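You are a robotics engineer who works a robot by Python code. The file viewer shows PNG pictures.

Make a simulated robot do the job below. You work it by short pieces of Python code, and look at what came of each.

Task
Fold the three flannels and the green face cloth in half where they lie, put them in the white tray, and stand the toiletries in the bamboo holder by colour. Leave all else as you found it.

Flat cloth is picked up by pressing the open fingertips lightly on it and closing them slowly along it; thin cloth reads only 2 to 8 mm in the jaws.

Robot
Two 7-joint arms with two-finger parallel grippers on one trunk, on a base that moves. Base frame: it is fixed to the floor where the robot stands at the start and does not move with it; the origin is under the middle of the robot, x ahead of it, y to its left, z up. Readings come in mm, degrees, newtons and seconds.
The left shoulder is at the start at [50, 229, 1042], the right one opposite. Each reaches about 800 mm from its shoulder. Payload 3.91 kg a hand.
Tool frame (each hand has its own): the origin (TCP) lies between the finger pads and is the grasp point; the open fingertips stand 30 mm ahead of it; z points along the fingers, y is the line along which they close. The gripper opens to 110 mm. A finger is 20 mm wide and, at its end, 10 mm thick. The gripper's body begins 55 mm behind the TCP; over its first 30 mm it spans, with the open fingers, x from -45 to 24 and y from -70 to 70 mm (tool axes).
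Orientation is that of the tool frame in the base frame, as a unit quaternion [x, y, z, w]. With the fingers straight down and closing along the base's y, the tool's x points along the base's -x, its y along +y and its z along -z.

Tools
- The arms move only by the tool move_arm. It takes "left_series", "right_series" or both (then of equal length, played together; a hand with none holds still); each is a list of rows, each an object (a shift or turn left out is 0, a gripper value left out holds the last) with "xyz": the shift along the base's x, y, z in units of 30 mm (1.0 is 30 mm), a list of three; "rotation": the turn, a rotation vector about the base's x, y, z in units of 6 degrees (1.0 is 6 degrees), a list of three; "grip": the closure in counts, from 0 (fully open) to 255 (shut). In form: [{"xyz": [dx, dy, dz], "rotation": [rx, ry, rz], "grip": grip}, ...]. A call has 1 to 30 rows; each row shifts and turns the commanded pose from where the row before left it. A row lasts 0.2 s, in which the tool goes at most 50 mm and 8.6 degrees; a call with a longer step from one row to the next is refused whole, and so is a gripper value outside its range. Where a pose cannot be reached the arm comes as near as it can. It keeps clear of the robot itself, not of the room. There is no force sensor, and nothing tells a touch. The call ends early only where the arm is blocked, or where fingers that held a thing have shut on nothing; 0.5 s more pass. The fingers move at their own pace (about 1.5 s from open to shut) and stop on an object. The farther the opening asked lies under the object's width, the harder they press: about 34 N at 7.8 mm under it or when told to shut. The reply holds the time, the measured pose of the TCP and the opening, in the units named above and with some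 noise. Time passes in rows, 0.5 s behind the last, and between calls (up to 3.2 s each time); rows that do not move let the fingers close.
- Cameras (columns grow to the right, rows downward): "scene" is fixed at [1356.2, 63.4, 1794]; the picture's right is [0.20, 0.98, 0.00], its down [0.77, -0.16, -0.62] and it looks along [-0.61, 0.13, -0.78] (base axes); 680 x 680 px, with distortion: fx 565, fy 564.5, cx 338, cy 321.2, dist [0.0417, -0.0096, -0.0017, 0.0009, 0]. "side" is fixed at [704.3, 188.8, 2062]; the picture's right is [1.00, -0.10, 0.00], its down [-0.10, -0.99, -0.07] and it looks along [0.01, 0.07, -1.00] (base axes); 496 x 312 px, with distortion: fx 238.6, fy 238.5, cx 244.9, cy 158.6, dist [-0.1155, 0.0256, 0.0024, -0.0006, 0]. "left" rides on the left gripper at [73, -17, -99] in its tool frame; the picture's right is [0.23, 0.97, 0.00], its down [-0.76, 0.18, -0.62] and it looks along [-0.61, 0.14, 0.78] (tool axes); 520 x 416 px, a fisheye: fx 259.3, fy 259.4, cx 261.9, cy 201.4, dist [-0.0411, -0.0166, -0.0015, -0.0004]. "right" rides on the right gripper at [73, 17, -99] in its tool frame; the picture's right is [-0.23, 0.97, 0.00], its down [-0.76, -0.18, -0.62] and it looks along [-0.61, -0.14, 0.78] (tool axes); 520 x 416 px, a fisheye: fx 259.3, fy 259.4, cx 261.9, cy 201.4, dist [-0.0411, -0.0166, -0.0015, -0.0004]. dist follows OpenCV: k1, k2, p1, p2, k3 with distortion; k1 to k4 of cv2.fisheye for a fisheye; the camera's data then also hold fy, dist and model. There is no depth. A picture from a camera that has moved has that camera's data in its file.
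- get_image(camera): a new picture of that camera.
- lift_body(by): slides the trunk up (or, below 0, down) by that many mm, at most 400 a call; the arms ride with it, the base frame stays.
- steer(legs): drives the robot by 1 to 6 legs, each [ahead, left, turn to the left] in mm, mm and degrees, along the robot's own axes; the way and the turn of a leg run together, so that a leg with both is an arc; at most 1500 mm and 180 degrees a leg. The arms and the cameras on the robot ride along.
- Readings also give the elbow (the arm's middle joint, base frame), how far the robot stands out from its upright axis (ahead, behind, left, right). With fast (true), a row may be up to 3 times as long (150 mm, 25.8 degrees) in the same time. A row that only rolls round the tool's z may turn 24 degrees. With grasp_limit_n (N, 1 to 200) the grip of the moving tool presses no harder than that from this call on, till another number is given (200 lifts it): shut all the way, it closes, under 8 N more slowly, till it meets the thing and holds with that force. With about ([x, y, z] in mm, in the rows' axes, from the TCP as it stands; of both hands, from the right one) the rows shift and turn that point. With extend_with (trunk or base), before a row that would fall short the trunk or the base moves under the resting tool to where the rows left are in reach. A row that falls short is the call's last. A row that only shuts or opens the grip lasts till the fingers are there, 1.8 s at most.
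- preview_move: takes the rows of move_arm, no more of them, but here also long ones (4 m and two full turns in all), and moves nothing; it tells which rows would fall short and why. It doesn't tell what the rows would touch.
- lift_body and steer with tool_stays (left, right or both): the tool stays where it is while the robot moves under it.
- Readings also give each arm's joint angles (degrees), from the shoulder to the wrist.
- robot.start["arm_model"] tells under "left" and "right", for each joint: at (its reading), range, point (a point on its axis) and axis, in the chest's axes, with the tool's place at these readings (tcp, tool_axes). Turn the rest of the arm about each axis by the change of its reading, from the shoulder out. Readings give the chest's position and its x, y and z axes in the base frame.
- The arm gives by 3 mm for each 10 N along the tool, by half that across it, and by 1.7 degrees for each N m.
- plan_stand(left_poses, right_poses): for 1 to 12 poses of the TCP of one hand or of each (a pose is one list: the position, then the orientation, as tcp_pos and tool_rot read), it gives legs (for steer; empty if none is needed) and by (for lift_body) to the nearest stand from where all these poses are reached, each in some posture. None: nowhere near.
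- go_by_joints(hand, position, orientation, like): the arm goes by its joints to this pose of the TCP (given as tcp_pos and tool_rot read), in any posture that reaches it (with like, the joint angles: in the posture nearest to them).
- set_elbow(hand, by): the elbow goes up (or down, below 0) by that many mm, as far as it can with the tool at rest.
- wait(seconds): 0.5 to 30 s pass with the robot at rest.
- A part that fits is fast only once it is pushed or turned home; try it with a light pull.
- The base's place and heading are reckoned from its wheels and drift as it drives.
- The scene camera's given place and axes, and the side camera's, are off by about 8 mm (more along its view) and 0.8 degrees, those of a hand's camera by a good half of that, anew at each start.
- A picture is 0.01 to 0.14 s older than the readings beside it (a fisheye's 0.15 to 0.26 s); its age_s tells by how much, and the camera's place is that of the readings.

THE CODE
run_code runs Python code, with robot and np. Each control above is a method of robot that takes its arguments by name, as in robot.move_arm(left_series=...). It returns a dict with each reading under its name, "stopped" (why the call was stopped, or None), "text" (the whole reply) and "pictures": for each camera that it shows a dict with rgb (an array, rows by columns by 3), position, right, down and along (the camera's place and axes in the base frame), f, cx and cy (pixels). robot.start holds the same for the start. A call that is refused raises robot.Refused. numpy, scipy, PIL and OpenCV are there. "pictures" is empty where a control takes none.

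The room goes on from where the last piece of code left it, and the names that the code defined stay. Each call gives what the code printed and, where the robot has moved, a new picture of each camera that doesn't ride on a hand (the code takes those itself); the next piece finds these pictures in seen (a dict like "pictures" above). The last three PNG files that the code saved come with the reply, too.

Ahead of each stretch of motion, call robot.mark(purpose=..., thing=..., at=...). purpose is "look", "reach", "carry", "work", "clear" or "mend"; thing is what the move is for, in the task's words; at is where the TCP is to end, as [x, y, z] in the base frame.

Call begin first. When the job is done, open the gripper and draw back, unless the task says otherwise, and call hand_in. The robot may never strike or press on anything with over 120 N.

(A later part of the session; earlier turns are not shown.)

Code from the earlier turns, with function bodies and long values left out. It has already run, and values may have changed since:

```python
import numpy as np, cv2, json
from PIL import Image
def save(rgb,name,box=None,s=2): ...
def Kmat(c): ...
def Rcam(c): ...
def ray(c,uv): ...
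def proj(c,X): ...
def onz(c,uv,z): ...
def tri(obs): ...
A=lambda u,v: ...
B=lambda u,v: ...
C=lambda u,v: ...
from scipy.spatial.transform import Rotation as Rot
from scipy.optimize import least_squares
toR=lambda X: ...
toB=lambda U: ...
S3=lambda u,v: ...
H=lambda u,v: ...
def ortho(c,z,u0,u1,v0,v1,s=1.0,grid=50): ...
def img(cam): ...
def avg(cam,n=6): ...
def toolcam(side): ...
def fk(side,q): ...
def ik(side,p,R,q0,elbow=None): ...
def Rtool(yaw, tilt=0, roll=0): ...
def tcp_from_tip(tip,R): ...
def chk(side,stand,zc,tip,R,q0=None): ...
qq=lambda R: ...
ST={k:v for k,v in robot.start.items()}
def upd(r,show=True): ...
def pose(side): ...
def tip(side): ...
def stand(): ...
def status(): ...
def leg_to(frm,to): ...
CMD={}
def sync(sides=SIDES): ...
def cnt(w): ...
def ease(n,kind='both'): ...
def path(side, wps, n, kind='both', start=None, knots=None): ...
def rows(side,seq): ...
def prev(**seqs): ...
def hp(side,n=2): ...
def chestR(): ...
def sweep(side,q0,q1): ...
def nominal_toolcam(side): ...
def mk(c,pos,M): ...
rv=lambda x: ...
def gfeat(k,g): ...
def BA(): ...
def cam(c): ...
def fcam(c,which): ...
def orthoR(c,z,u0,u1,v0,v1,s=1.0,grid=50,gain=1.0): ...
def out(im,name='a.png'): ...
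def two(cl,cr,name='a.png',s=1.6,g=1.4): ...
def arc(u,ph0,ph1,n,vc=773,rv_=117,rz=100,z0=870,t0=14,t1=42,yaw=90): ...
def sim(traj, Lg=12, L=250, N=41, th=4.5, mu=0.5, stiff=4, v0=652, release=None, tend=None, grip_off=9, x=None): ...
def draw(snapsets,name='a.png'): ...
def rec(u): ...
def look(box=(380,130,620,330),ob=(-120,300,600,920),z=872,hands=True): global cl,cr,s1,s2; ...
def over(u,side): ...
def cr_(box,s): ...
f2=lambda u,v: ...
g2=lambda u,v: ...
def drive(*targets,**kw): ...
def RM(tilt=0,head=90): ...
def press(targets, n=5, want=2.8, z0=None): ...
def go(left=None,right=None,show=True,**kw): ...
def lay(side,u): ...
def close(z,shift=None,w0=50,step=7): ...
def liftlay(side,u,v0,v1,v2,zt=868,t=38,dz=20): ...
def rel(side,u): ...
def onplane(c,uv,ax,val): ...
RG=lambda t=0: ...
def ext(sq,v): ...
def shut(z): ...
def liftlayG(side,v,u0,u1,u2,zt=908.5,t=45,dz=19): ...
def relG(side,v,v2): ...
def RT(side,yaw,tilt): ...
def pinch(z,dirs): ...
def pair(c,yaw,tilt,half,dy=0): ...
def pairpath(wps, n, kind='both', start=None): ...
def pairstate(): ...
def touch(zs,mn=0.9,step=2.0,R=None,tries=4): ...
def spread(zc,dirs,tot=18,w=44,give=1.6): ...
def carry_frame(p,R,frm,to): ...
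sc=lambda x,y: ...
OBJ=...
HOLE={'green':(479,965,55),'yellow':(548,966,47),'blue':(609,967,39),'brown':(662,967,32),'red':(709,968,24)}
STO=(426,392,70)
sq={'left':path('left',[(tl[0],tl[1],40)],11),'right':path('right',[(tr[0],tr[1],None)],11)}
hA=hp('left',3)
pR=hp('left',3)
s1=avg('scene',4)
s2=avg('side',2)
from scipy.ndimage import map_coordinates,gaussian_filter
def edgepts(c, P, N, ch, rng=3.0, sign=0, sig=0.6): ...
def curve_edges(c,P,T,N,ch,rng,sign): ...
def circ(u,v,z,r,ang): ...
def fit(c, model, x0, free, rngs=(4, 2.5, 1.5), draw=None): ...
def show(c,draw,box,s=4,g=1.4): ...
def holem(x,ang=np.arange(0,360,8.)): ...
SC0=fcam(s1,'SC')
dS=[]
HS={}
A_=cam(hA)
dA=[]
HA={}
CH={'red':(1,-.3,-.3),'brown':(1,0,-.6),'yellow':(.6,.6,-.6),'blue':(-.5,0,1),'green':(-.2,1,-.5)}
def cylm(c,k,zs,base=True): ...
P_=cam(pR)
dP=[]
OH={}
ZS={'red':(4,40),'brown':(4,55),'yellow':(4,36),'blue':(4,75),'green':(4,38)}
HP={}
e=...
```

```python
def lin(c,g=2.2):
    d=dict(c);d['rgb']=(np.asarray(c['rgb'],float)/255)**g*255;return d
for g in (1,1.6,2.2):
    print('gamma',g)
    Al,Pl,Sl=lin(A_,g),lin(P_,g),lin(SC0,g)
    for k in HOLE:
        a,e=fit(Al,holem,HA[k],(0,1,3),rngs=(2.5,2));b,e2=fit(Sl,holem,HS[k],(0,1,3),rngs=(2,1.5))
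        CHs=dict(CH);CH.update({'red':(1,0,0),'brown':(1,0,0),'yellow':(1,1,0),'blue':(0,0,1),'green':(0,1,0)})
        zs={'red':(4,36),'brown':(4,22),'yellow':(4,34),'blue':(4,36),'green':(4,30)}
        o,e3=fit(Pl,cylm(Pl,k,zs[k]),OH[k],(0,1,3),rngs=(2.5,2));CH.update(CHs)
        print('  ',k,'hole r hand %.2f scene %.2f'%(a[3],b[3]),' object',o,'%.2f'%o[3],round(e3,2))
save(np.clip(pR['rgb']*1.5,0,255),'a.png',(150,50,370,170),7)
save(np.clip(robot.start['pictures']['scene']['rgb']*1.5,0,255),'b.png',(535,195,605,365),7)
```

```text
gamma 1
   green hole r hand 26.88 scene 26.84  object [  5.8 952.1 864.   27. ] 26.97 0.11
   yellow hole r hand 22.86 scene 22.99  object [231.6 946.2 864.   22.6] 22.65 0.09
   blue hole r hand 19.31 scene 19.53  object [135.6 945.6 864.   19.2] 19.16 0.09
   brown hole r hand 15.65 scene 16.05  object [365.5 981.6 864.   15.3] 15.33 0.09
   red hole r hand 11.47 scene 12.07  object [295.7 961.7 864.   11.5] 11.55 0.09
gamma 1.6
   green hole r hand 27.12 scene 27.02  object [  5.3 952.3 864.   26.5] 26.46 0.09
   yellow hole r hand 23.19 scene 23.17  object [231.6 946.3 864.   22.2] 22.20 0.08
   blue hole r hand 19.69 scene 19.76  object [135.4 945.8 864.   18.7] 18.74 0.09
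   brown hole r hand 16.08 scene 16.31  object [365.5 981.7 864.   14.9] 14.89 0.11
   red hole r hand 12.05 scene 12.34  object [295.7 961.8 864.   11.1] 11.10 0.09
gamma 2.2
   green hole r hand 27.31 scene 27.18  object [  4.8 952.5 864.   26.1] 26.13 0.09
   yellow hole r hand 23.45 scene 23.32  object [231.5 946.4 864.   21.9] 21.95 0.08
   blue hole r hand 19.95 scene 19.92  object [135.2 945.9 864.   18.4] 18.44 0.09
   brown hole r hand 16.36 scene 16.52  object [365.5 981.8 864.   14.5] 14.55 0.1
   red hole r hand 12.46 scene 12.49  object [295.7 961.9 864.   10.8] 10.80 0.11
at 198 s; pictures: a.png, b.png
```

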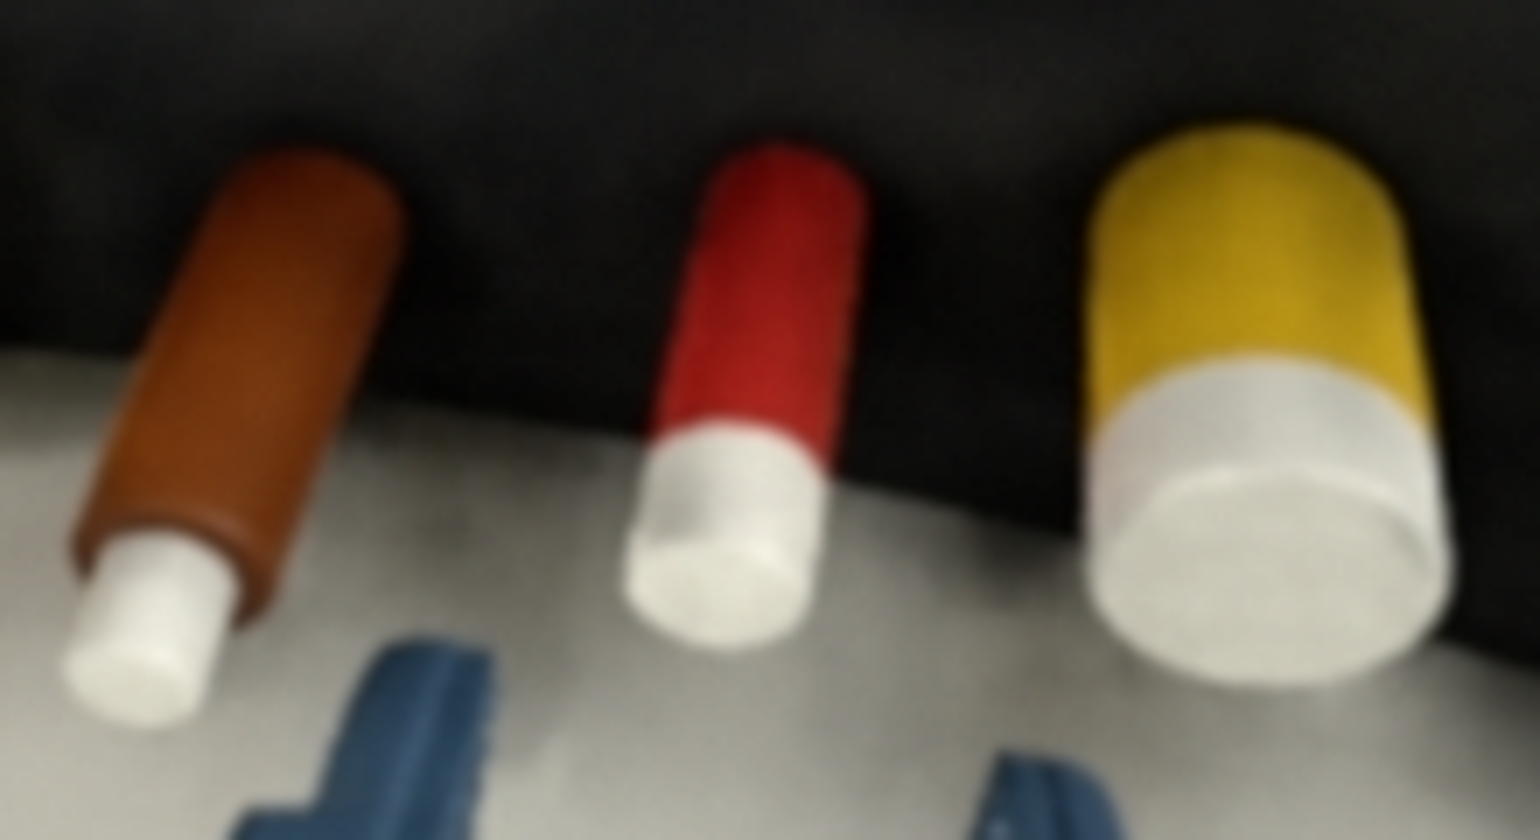

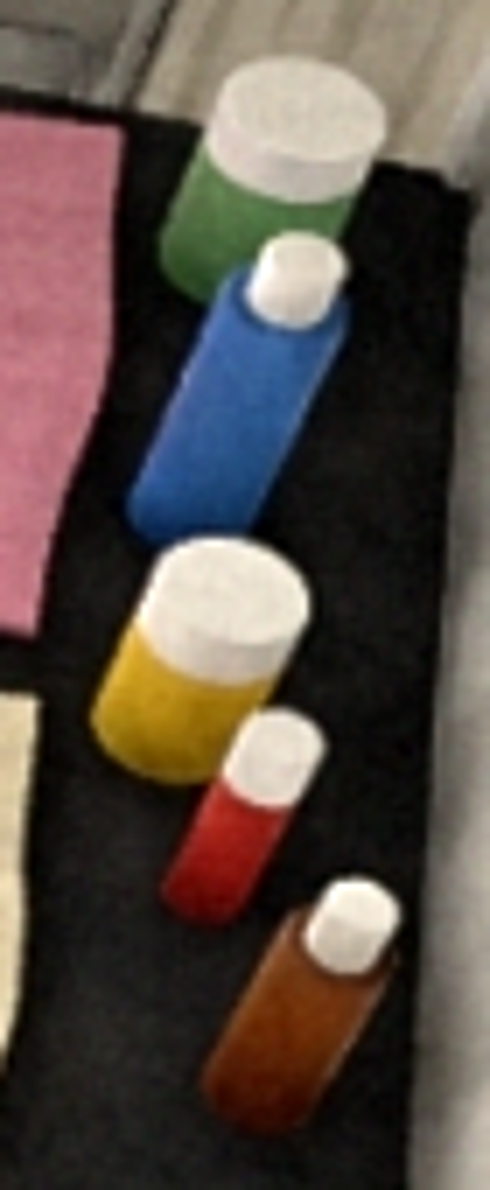

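```python
RG=Rtool(90,30)
def grasp(name,tp,w,R=RG,n=6,force=12):
    robot.mark(purpose='reach',thing=name,at=toB(tcp_from_tip(np.array(tp,float),R)).tolist())
    q=path('left',[(tp,R,w)],n)
    r=go(left=q,show=False)
    r=go(left=[(np.array(tp,float),R,0)],grasp_limit_n=force)
    return r
r=grasp('red bottle',(295.7,966,907),36)
gR=hp('left',3);s1=avg('scene',3)
save(np.clip(gR['rgb'][:300]*1.4,0,255),'a.png',None,2.6)
save(np.clip(s1['rgb']*1.4,0,255),'b.png',(520,220,620,370),6)
```

```text
t 200.7 stand [ 425.3  391.7   69.9 1142.3] out [510.0, 300.0, 570.0, 590.0]
  left tip [295.1 966.1 906.8] yaw/roll/tilt [90.1 -0.  30.1] w 21.3 q [89, 66, -98, 118, 56, -75, 78] el [  18.  746. 1138.]
  right tip [ 850.4  704.8 1039.8] yaw/roll/tilt [-88.2  -0.  -28.1] w 49.8 q [99, 78, -81, 124, -90, 78, 25] el [ 967.  333. 1158.]
   left meas-cmd [-0.6  0.1 -0.2] [ 0.1 -0.   0.1]
at 201 s; pictures: scene, side, a.png, b.png
```

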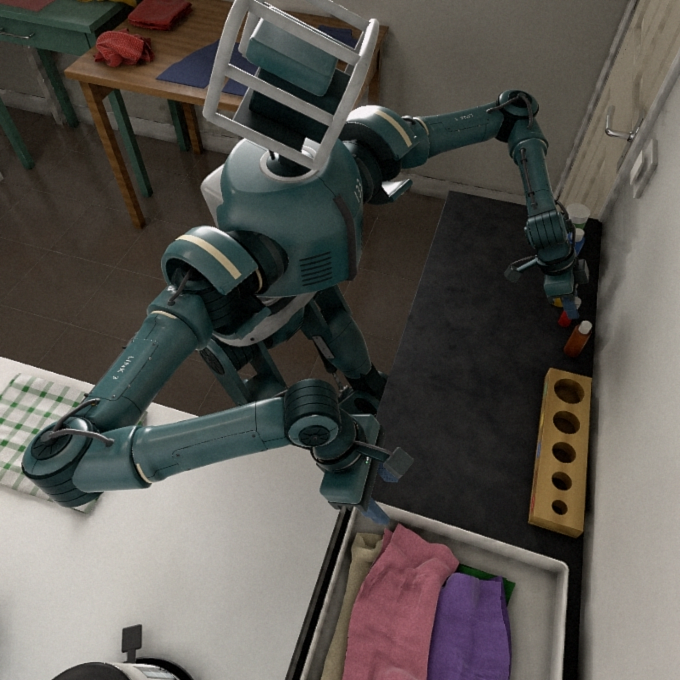

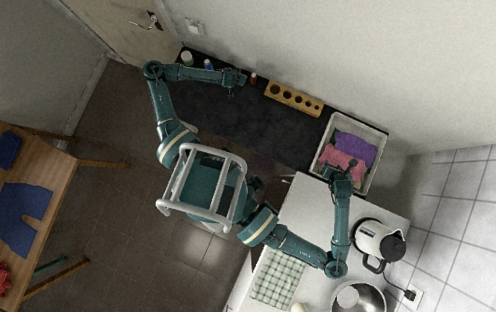

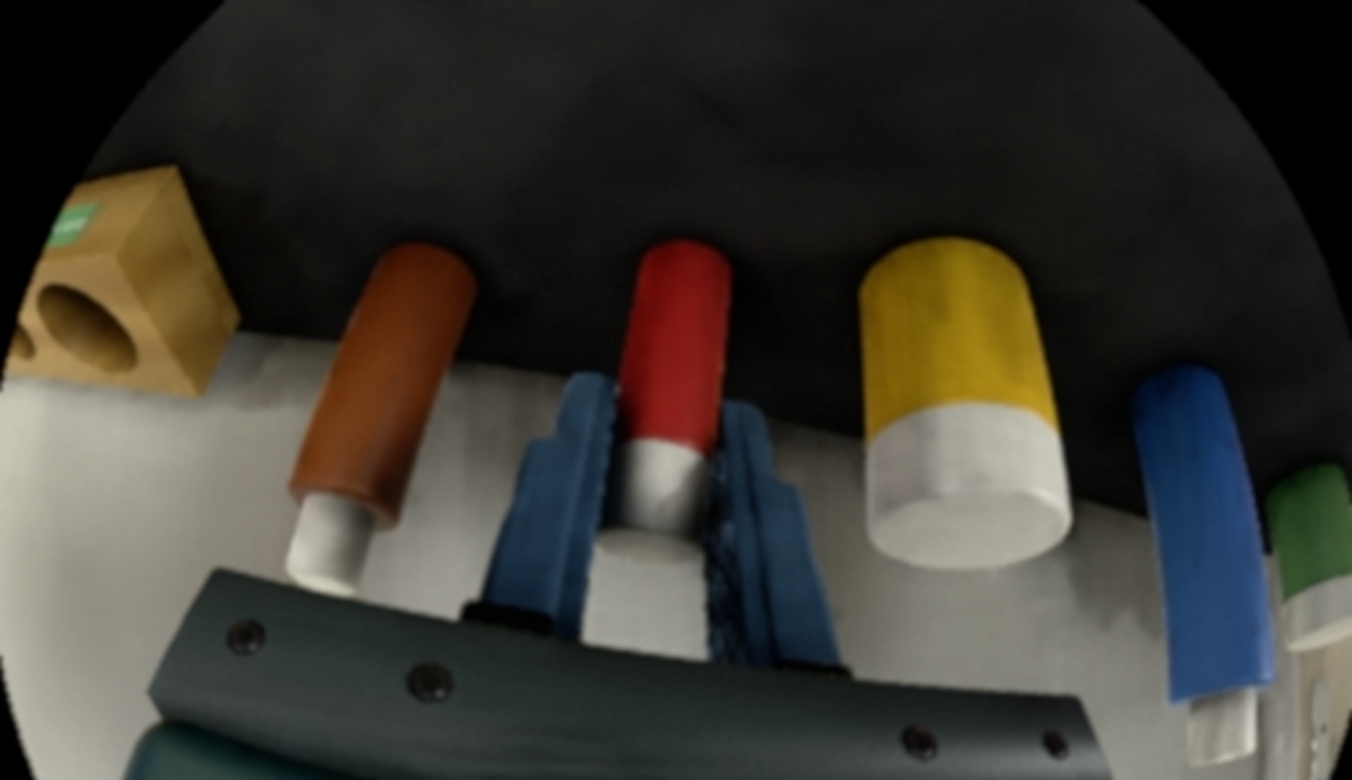

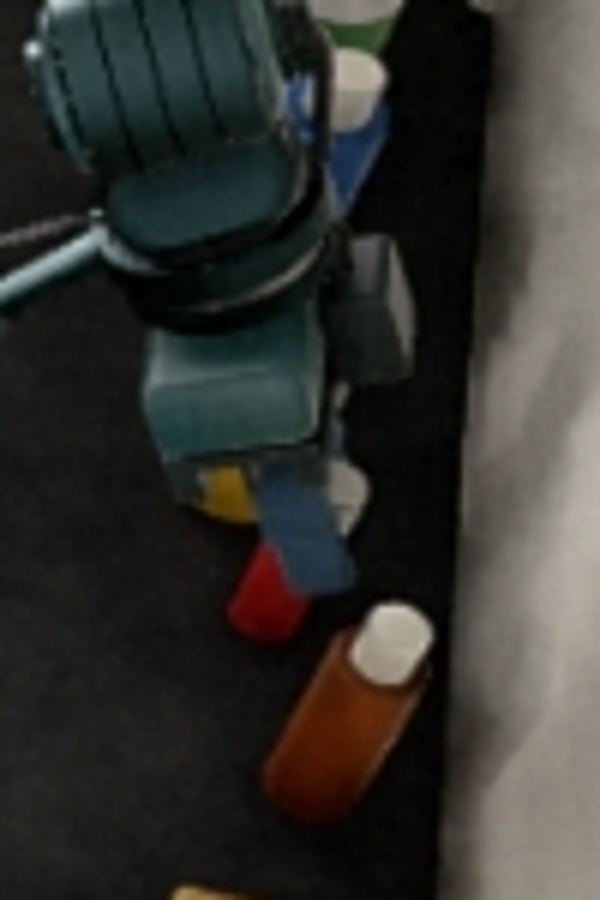

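```python
CH.update({'red':(1,0,0),'brown':(1,0,0),'yellow':(1,1,0),'blue':(0,0,1),'green':(0,1,0)})
G_=lin(cam(gR));Pl=lin(P_)
zs={'red':(4,30),'brown':(4,20),'yellow':(4,30),'blue':(4,24),'green':(4,24)}
dG=[]
for z0 in (863,865,867):
    for k in('red','brown','yellow','blue'):
        x=OH[k].copy();x[2]=z0
        a,_=fit(Pl,cylm(Pl,k,zs[k]),x,(0,1,3),rngs=(4,2.5,2));b,e=fit(G_,cylm(G_,k,zs[k]),a,(0,1,3),rngs=(5,3,2),draw=dG if z0==865 else None)
        print(z0,k,a[:2],'%.2f'%a[3],b[:2],'%.2f'%b[3],(b-a)[:2],round(e,2))
out(show(cam(gR),dG,(90,70,500,240),4),'a.png')
```

```text
863 red [295.6 962.7] 10.86 [294.8 963.7] 11.07 [-0.8  0.9] 0.1
863 brown [365.8 982.7] 14.60 [365.5 984. ] 14.98 [-0.3  1.2] 0.09
863 yellow [231.2 947.2] 22.06 [230.  947.5] 22.20 [-1.2  0.3] 0.09
863 blue [134.5 946.7] 18.49 [132.3 946.6] 18.79 [-2.2 -0.1] 0.1
865 red [295.7 961. ] 10.74 [295.  961.5] 10.87 [-0.7  0.5] 0.1
865 brown [365.2 980.8] 14.45 [364.5 981.5] 14.74 [-0.7  0.7] 0.1
865 yellow [231.9 945.6] 21.84 [231.3 945.6] 21.83 [-0.6  0. ] 0.04
865 blue [136.2 945.1] 18.31 [135.3 944.8] 18.48 [-0.9 -0.3] 0.1
867 red [295.9 959.2] 10.63 [295.2 959.4] 10.68 [-0.6  0.2] 0.09
867 brown [364.6 978.8] 14.30 [363.6 979. ] 14.48 [-1.1  0.2] 0.09
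867 yellow [232.7 944. ] 21.63 [232.7 943.8] 21.45 [-0.1 -0.2] 0.04
867 blue [137.9 943.5] 18.13 [138.3 943. ] 18.15 [ 0.4 -0.5] 0.1
at 201 s; pictures: a.png
```

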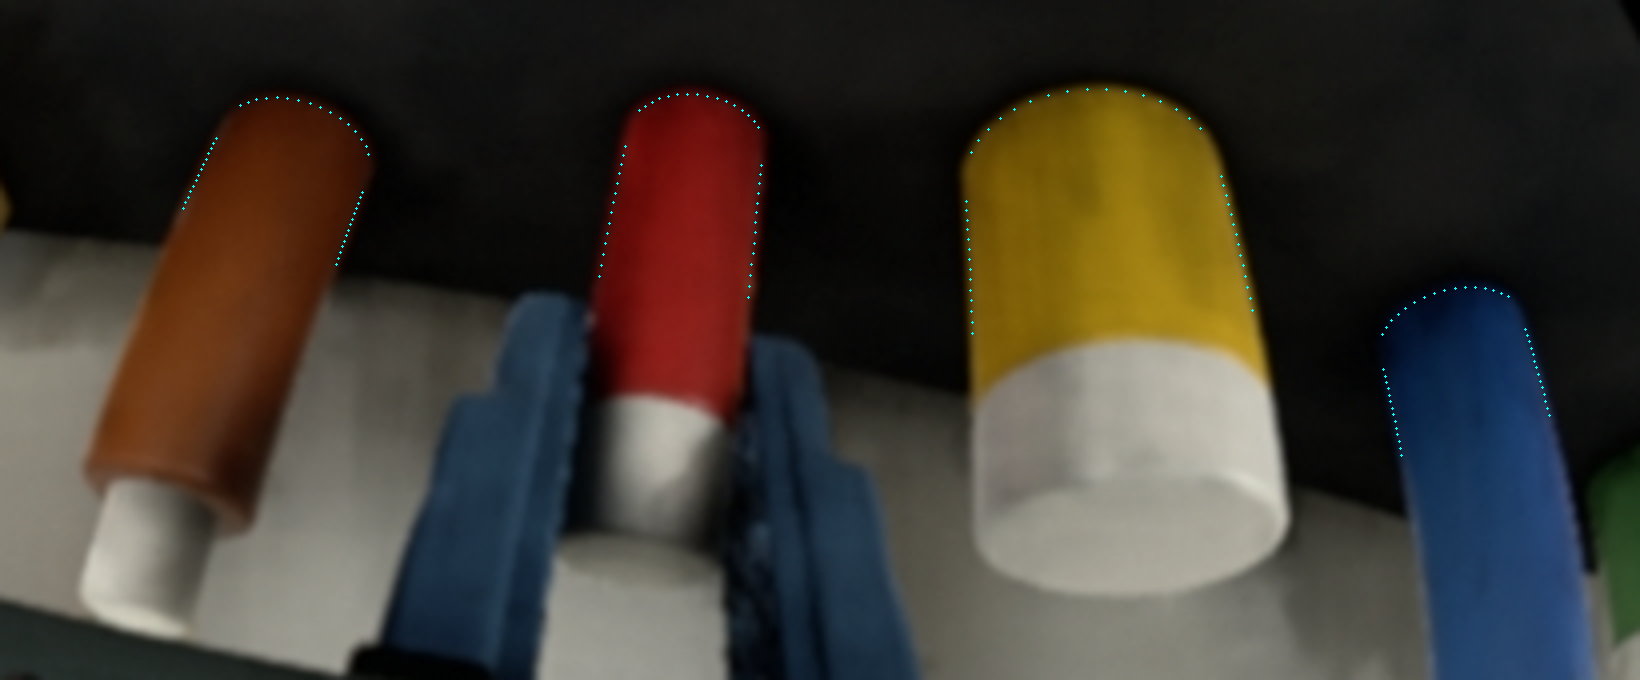

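```python
def inhand(c,foot):
    p,R=c['tool'];return R.T@(np.array(foot,float)-p),R.T@np.array([0,0,1.])
def footnow(ih):
    p,R=pose('left');return p+R@ih[0],R@ih[1]
def tipfor(ih,foot,R): return np.array(foot,float)-R@ih[0]+R[:,2]*30
IH=inhand(gR,(295.1,960.4,866))
RP=Rtool(85,30)
hov=tipfor(IH,(714.5,973.8,909),RP);print(hov)
robot.mark(purpose='carry',thing='red bottle',at=toB(tcp_from_tip(hov-[0,0,38],RP)).tolist())
q=path('left',[((296,958,932),RG,None),((335,922,960),RG,None),((500,925,972),Rtool(88,30),None),((680,968,966),RP,None),(hov,RP,None)],15)
r=prev(left=q)
if 'every row' in r['text']:
    r=go(left=q)
    hR=hp('left',3);s1=avg('scene',4)
    save(np.clip(hR['rgb'][:300]*1.4,0,255),'a.png',None,2.6)
    save(np.clip(s1['rgb']*1.4,0,255),'b.png',(510,420,620,560),6)
```

```text
[715.  979.6 949.8]
left_series 15 max step 41.3 0.6
every row is in reach
t 204.1 stand [ 425.4  391.7   69.9 1141.9] out [660.0, 300.0, 300.0, 590.0]
  left tip [715.  979.1 949.7] yaw/roll/tilt [85.2  0.3 29.8] w 21.3 q [91, -17, -93, 34, 65, -78, 69] el [ 430.  753. 1145.]
  right tip [ 850.5  704.8 1039.8] yaw/roll/tilt [-88.2  -0.  -28.1] w 49.8 q [99, 78, -81, 124, -90, 78, 25] el [ 967.  333. 1158.]
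   left meas-cmd [-0.  -0.5 -0.2] [-0.2  0.3  0.2]
at 204 s; pictures: scene, side, a.png, b.png
```

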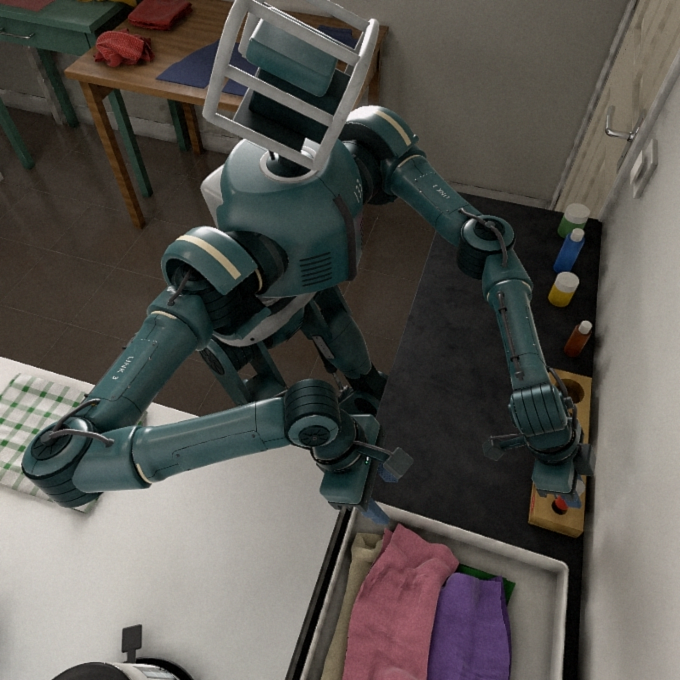

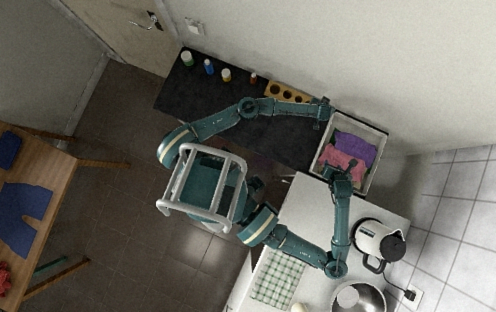

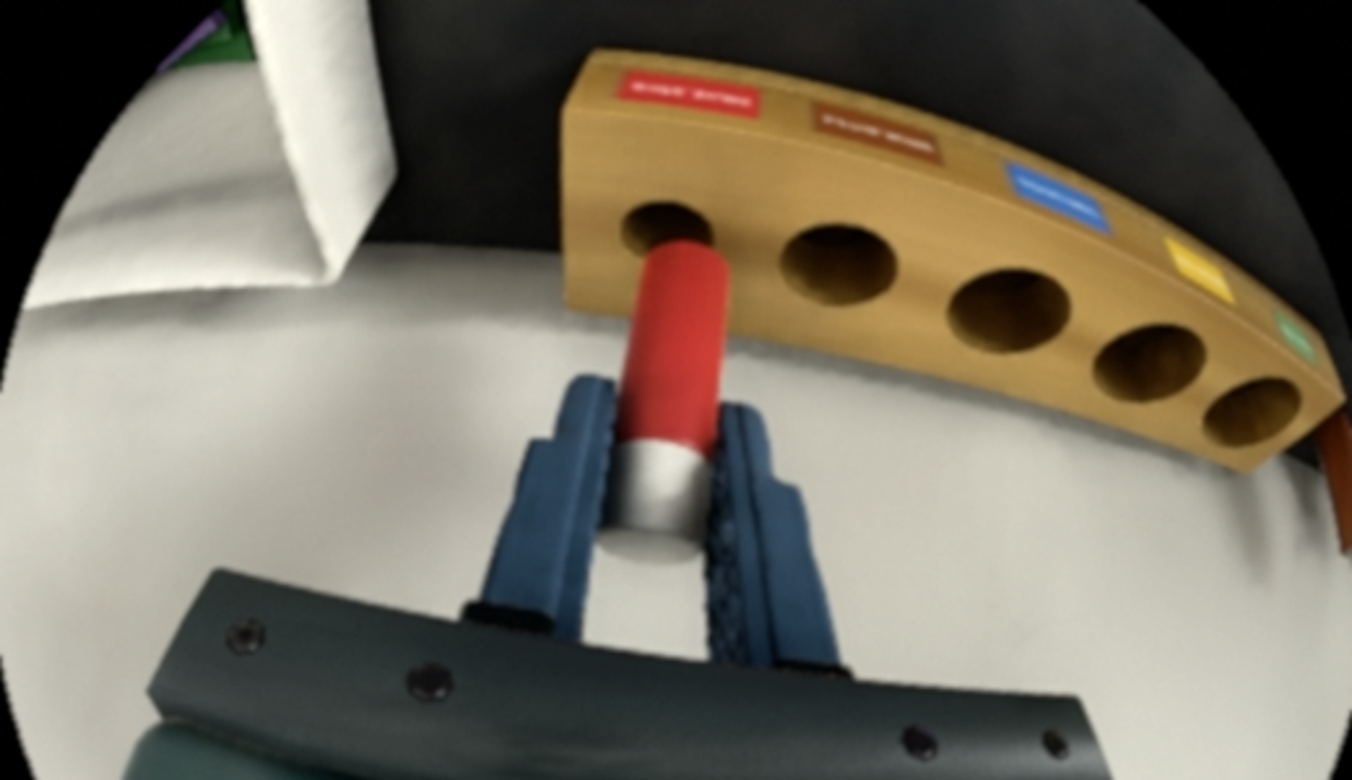

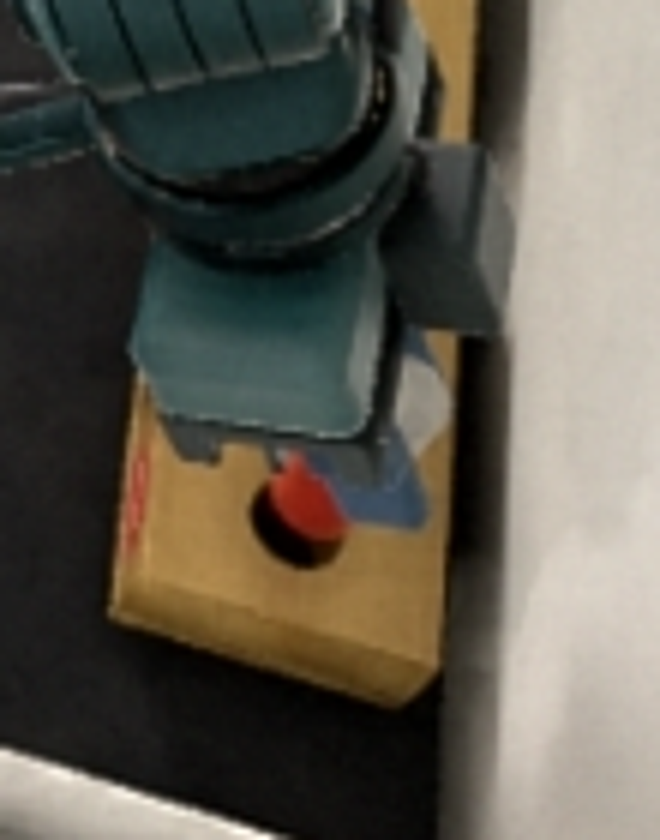

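```python
HR={'green':27.25,'yellow':23.4,'blue':19.95,'brown':16.45,'red':12.48}
def holderm(arcs):
    def m(x):
        du,dv,z,a=x;c0=HS['blue'][:2];A=Rot.from_euler('z',a,degrees=True).as_matrix()[:2,:2]
        return [(*circ(*(c0+A@(HS[k][:2]-c0)+[du,dv]),z,HR[k],ang),(1,.6,0),1) for k,ang in arcs.items()]
    return m
def holeat(x,k):
    du,dv,z,a=x;c0=HS['blue'][:2];A=Rot.from_euler('z',a,degrees=True).as_matrix()[:2,:2]
    return np.r_[c0+A@(HS[k][:2]-c0)+[du,dv],z]
FULL=np.arange(0,360,8.);FRONT=np.arange(190,365,6.)
C_=lin(cam(hR));dd=[]
arcs={'red':FRONT,'brown':FULL,'blue':FULL,'yellow':FULL}
x,e=fit(C_,holderm(arcs),(6,7,896,-.8),(0,1),rngs=(6,4))
x,e=fit(C_,holderm(arcs),x,(0,1,2,3),rngs=(4,2.5,2),draw=dd);print(x,e,holeat(x,'red'))
for zz in (894,896,898):
    y,e=fit(C_,lambda y:holem(y,FRONT),(*holeat(x,'red')[:2],zz,12.48),(0,1));y2,e=fit(C_,holem,(*holeat(x,'brown')[:2],zz,16.45),(0,1,3));print(zz,y,y2)
ft,ax=footnow(IH);print('foot',ft,ax.round(3)*1000)
CH['red']=(1,-1,0)
y,e=fit(C_,cylm(C_,'red',(4,30)),(*ft,10.7),(0,1,3),draw=dd);print('foot seen',y)
out(show(cam(hR),dd,(200,10,520,200),5),'a.png')
# scene check
S_=lin(fcam(s1,'SC'));ds=[]
az=np.degrees(np.arctan2(S_['position'][1]-968,S_['position'][0]-709));print(S_['position'],az)
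h,e=fit(S_,lambda y:holem(y,az+np.arange(-110,50,6.)),(*HS['red'][:3],12.48),(0,1),rngs=(2,1.5),draw=ds);print('hole scene',h)
CHR=(1,-1,0)
f_,e=fit(S_,lambda y:[(*circ(*y,az+np.arange(-100,60,6.)),CHR,-1)],(709,968,909,10.7),(0,1),rngs=(3,2,1.5),draw=ds);print('foot scene',f_,f_[:2]-h[:2], 'lateral',(f_[:2]-h[:2])@[-np.sin(np.radians(az)),np.cos(np.radians(az))])
out(show(fcam(s1,'SC'),ds,(540,480,590,530),16),'b.png')
```

```text
[ 12.    8.  894.6  -0.9] 0.1048346187428692 [720.7 974.2 894.6]
894 [720.6 974.7 894.   12.5] [674.3 975.  894.   16.5]
896 [720.6 973.  896.   12.5] [674.9 973.1 896.   16.3]
898 [720.5 971.4 898.   12.5] [675.6 971.2 898.   16. ]
foot [714.3 973.2 908.9] [   5.    5. 1000.]
foot seen [714.5 973.4 908.9  11. ]
[1138.5  735.7 1804.4] -28.40859808542891
hole scene [708.9 967.5 896.   12.5]
foot scene [706.5 968.5 909.   10.7] [-2.4  1. ] lateral -0.24514768070776097
at 204 s; pictures: a.png, b.png
```

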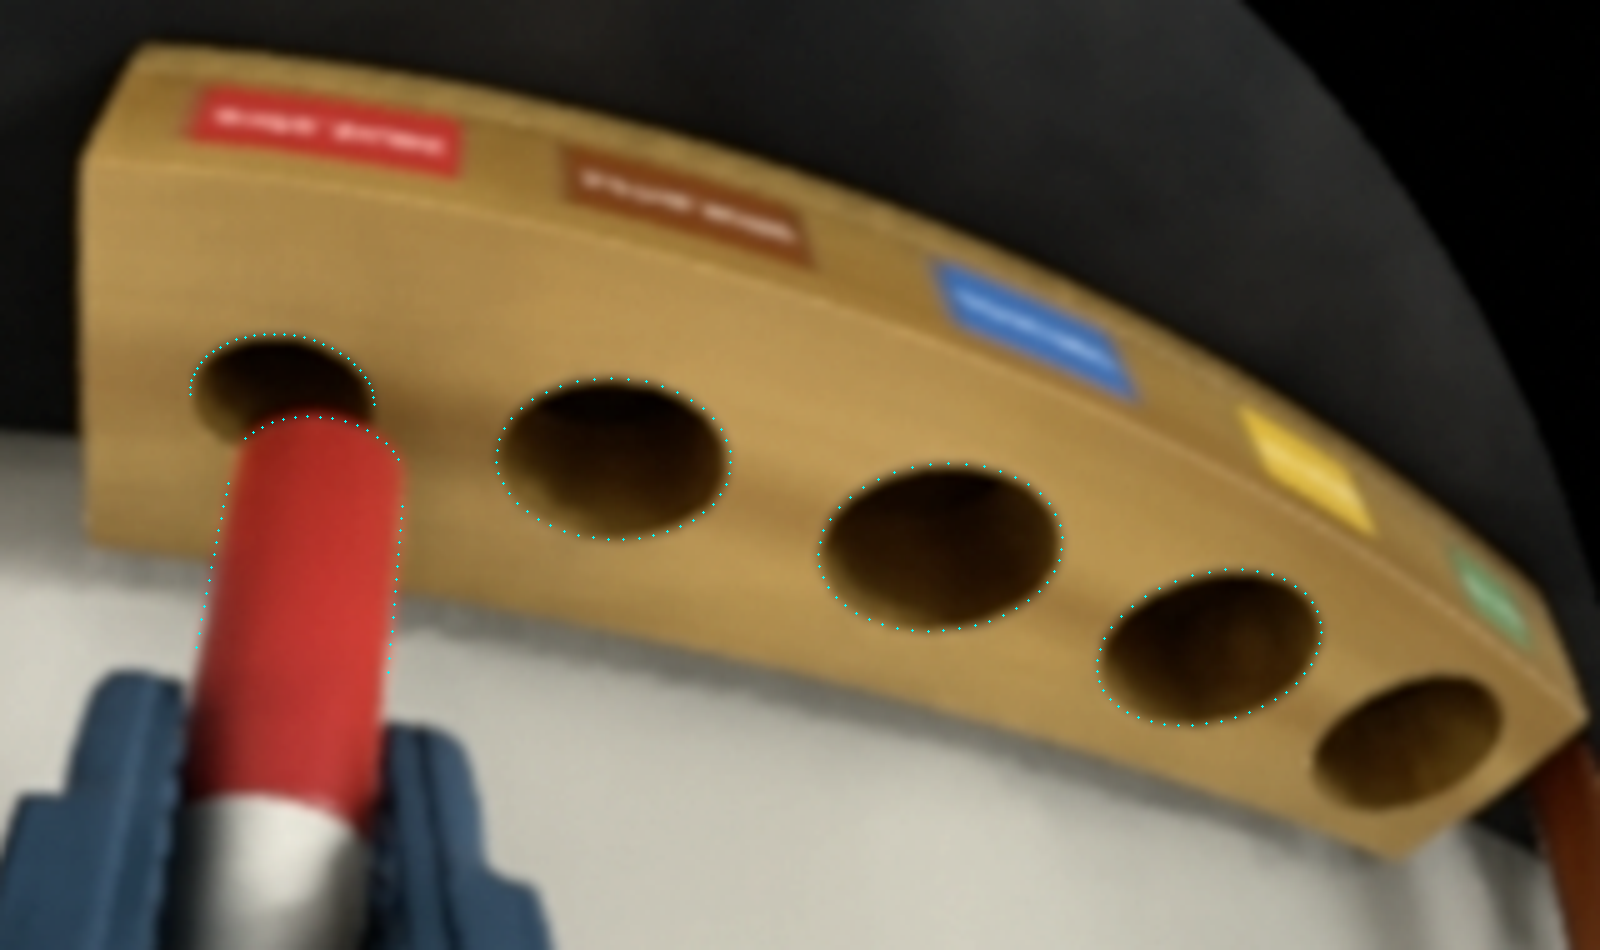

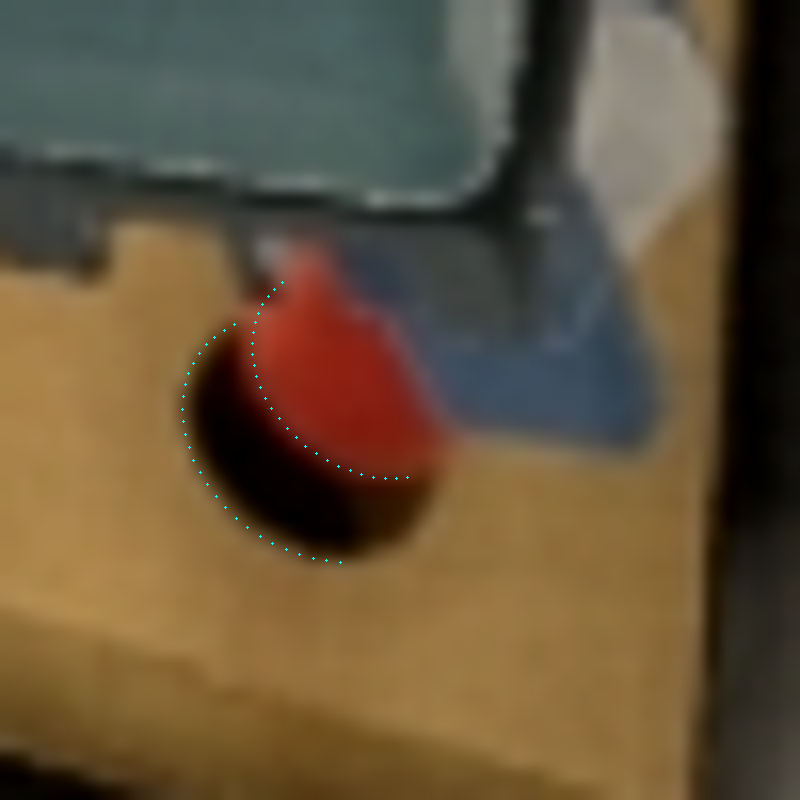

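```python
IH=inhand(gR,(294.8,963.7,863))
ft,ax=footnow(IH);print(ft)
t0=tip('left');tg=CMD['left'][0]+[6.3,-2.7,-7]
r=go(left=path('left',[(tg,RP,None)],2))
hR2=hp('left',3);s1=avg('scene',6)
def scenecheck(k,r,hgt,box=25,aH=(-110,110),aF=(-85,85),ch=None,s=None):
    S_=lin(fcam(s1,'SC'),1.6);ds=[];u,v=HS[k][:2]
    az=np.degrees(np.arctan2(S_['position'][1]-v,S_['position'][0]-u));lat=np.array([-np.sin(np.radians(az)),np.cos(np.radians(az))])
    f_,e=fit(S_,lambda y:[(*circ(*y,az+np.arange(aF[0],aF[1]+1,5.)),ch,-1)],(u,v,896+hgt,r),(0,1),rngs=(3,2,1.5),draw=ds)
    ds.append(proj(S_,circ(*HS[k][:3],HR[k],az+np.arange(aH[0],aH[1]+1,8.))[0]))
    d=f_[:2]-HS[k][:2];print('scene: foot-hole',d,'lateral %.2f along %.2f'%(d@lat,d@[lat[1],-lat[0]]),'lat dir',(lat*100).round())
    p=proj(S_,np.array([[u,v,900.]]))[0].astype(int)
    out(show(fcam(s1,'SC'),ds,(p[0]-box,p[1]-box,p[0]+box,p[1]+box),s or 400//box),'b.png')
    return d@lat,lat
scenecheck('red',11,4,ch=(1,-1,0))
C_=lin(cam(hR2));dd=[]
x,e=fit(C_,holderm({'red':np.arange(215,335,6.),'brown':FULL,'blue':FULL,'yellow':FULL}),x,(0,1,2,3),rngs=(3,2.5,2),draw=dd);print(x,e,'hole',holeat(x,'red'),'foot',footnow(IH)[0])
out(show(cam(hR2),dd,(200,10,520,200),5),'a.png')
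```

```text
[714.3 976.5 905.8]
t 205.0 stand [ 425.3  391.7   69.9 1141.9] out [660.0, 300.0, 300.0, 590.0]
  left tip [720.8 977.4 942.8] yaw/roll/tilt [85.2  0.2 29.9] w 21.3 q [90, -19, -93, 31, 65, -77, 69] el [ 438.  746. 1141.]
  right tip [ 850.4  704.7 1039.8] yaw/roll/tilt [-88.2  -0.  -28.1] w 49.8 q [99, 78, -81, 124, -90, 78, 25] el [ 967.  333. 1158.]
   left meas-cmd [-0.5  0.5 -0. ] [-0.1  0.2  0.2]
scene: foot-hole [2.9 0.6] lateral 1.90 along 2.24 lat dir [48. 88.]
[  8.4   6.2 897.3  -0.9] 0.1453282434215311 hole [717.1 972.4 897.3] foot [720.2 974.9 899. ]
at 205 s; pictures: scene, side, b.png, a.png
```

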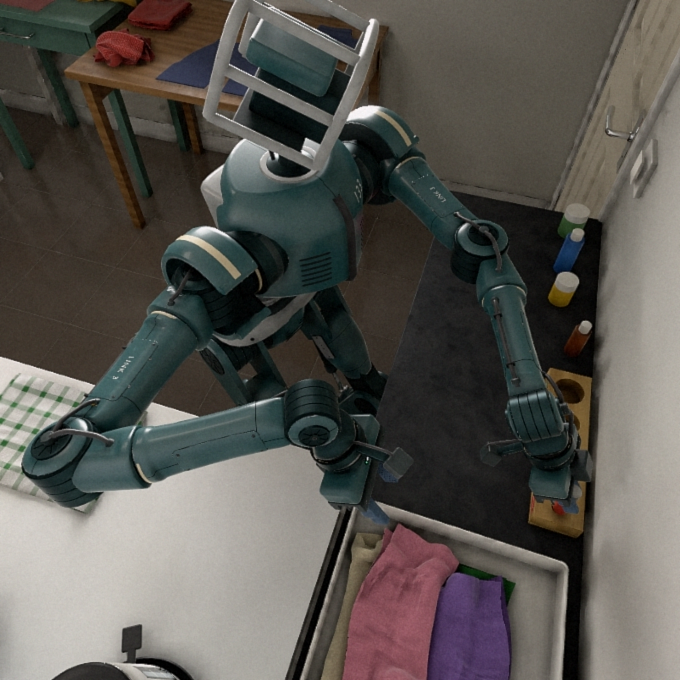

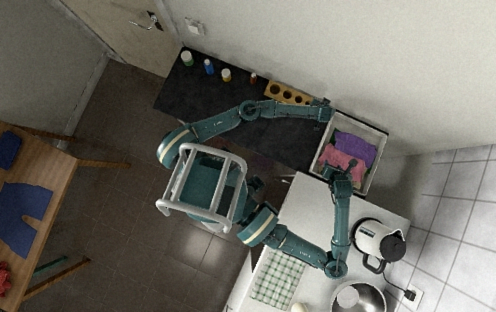

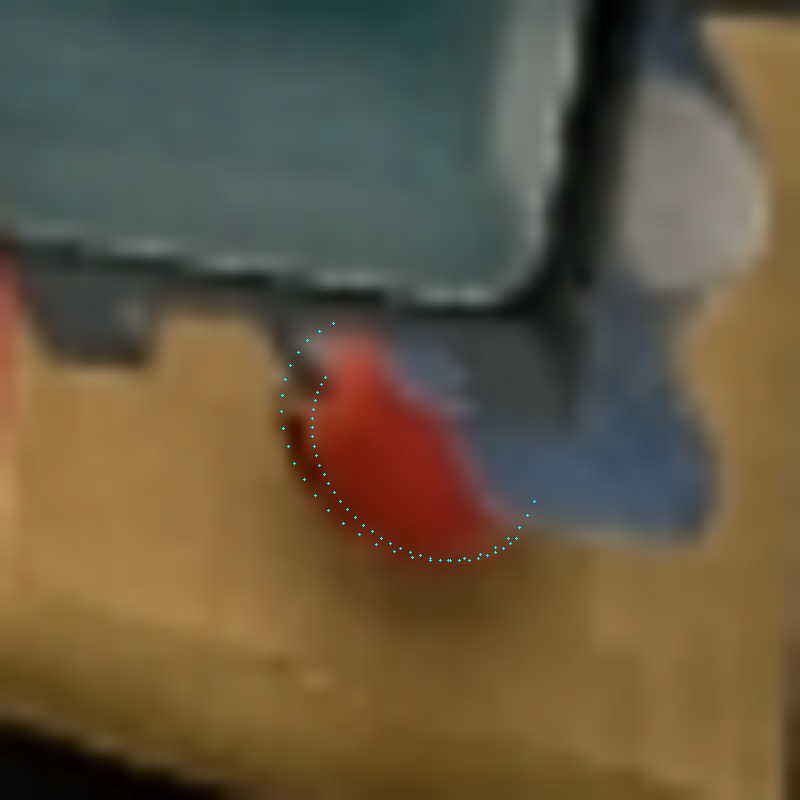

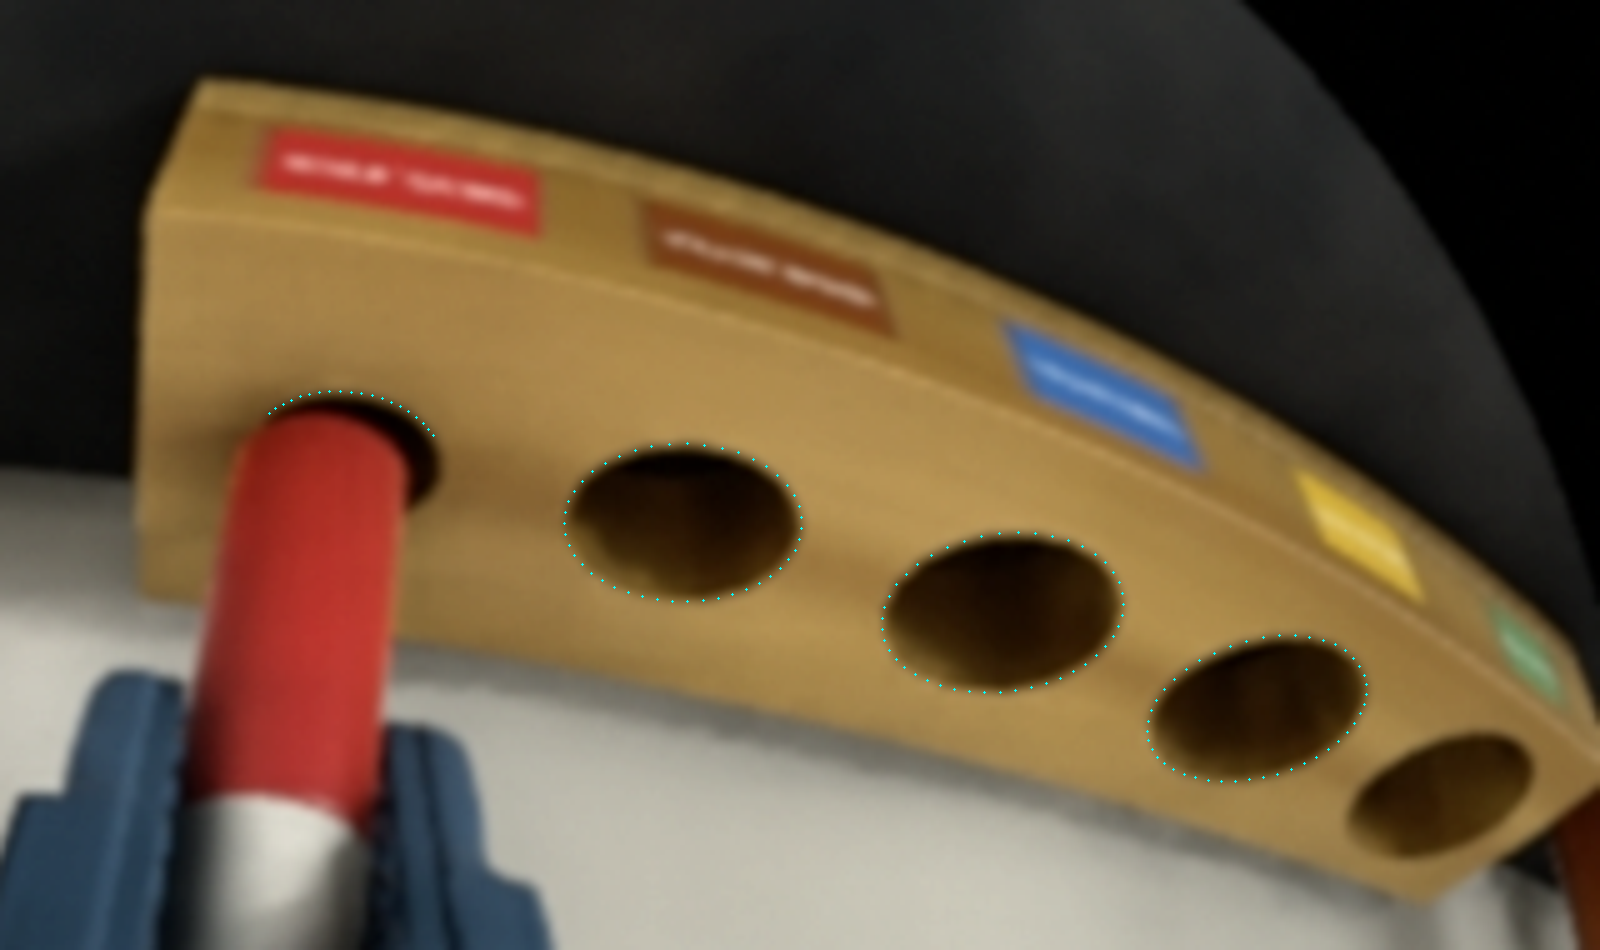

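```python
for i in range(2):
    c=hp('left',3);C_=lin(cam(c))
    x,e=fit(C_,holderm({'red':np.arange(215,335,6.),'brown':FULL,'blue':FULL,'yellow':FULL}),x,(0,1,2,3),rngs=(3,2.5,2))
    print(ST['time_s'],c.get('age_s'),x,round(e,2),'hole',holeat(x,'red'),'foot',footnow(IH)[0],'tip',tip('left'))
s1=avg('scene',6);scenecheck('red',11,2,ch=(1,-1,0))
```

```text
205.0 0.198 [  8.4   6.2 897.4  -0.9] 0.16 hole [717.1 972.4 897.4] foot [720.2 974.9 899. ] tip [720.8 977.4 942.8]
205.0 0.198 [  8.4   6.2 897.3  -0.9] 0.17 hole [717.1 972.4 897.3] foot [720.2 974.9 899. ] tip [720.8 977.4 942.8]
scene: foot-hole [1.8 1.1] lateral 1.86 along 1.09 lat dir [48. 88.]
at 205 s; pictures: b.png
```

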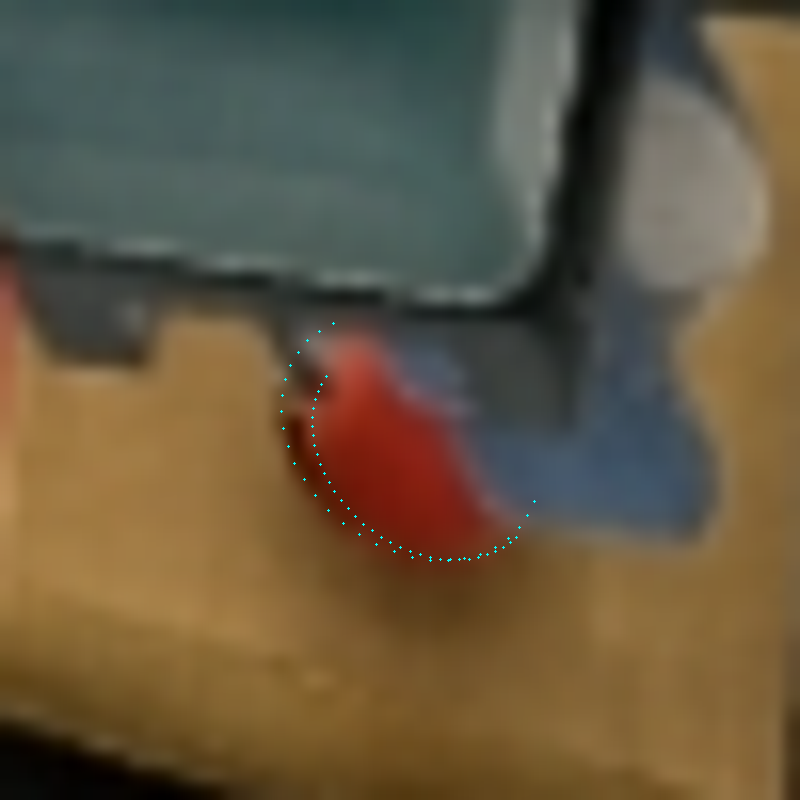

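```python
upd(robot.wait(seconds=0.5),False)
c=hp('left',3);C_=lin(cam(c));dd=[]
x,e=fit(C_,holderm({'red':np.arange(215,335,6.),'brown':FULL,'blue':FULL,'yellow':FULL}),x,(0,1,2,3),rngs=(3,2.5,2),draw=dd)
print(ST['time_s'],c.get('age_s'),x,round(e,2),'hole',holeat(x,'red'),'foot',footnow(IH)[0],'tip',tip('left'))
s1=avg('scene',6);scenecheck('red',11,2,ch=(1,-1,0))
out(show(cam(c),dd,(200,10,400,160),6),'a.png')
```

```text
205.5 0.207 [  8.3   5.8 897.4  -0.9] 0.1 hole [717.  972.1 897.4] foot [720.2 974.7 898.8] tip [720.9 977.2 942.6]
scene: foot-hole [1.9 0.9] lateral 1.72 along 1.21 lat dir [48. 88.]
at 205 s; pictures: scene, side, b.png, a.png
```

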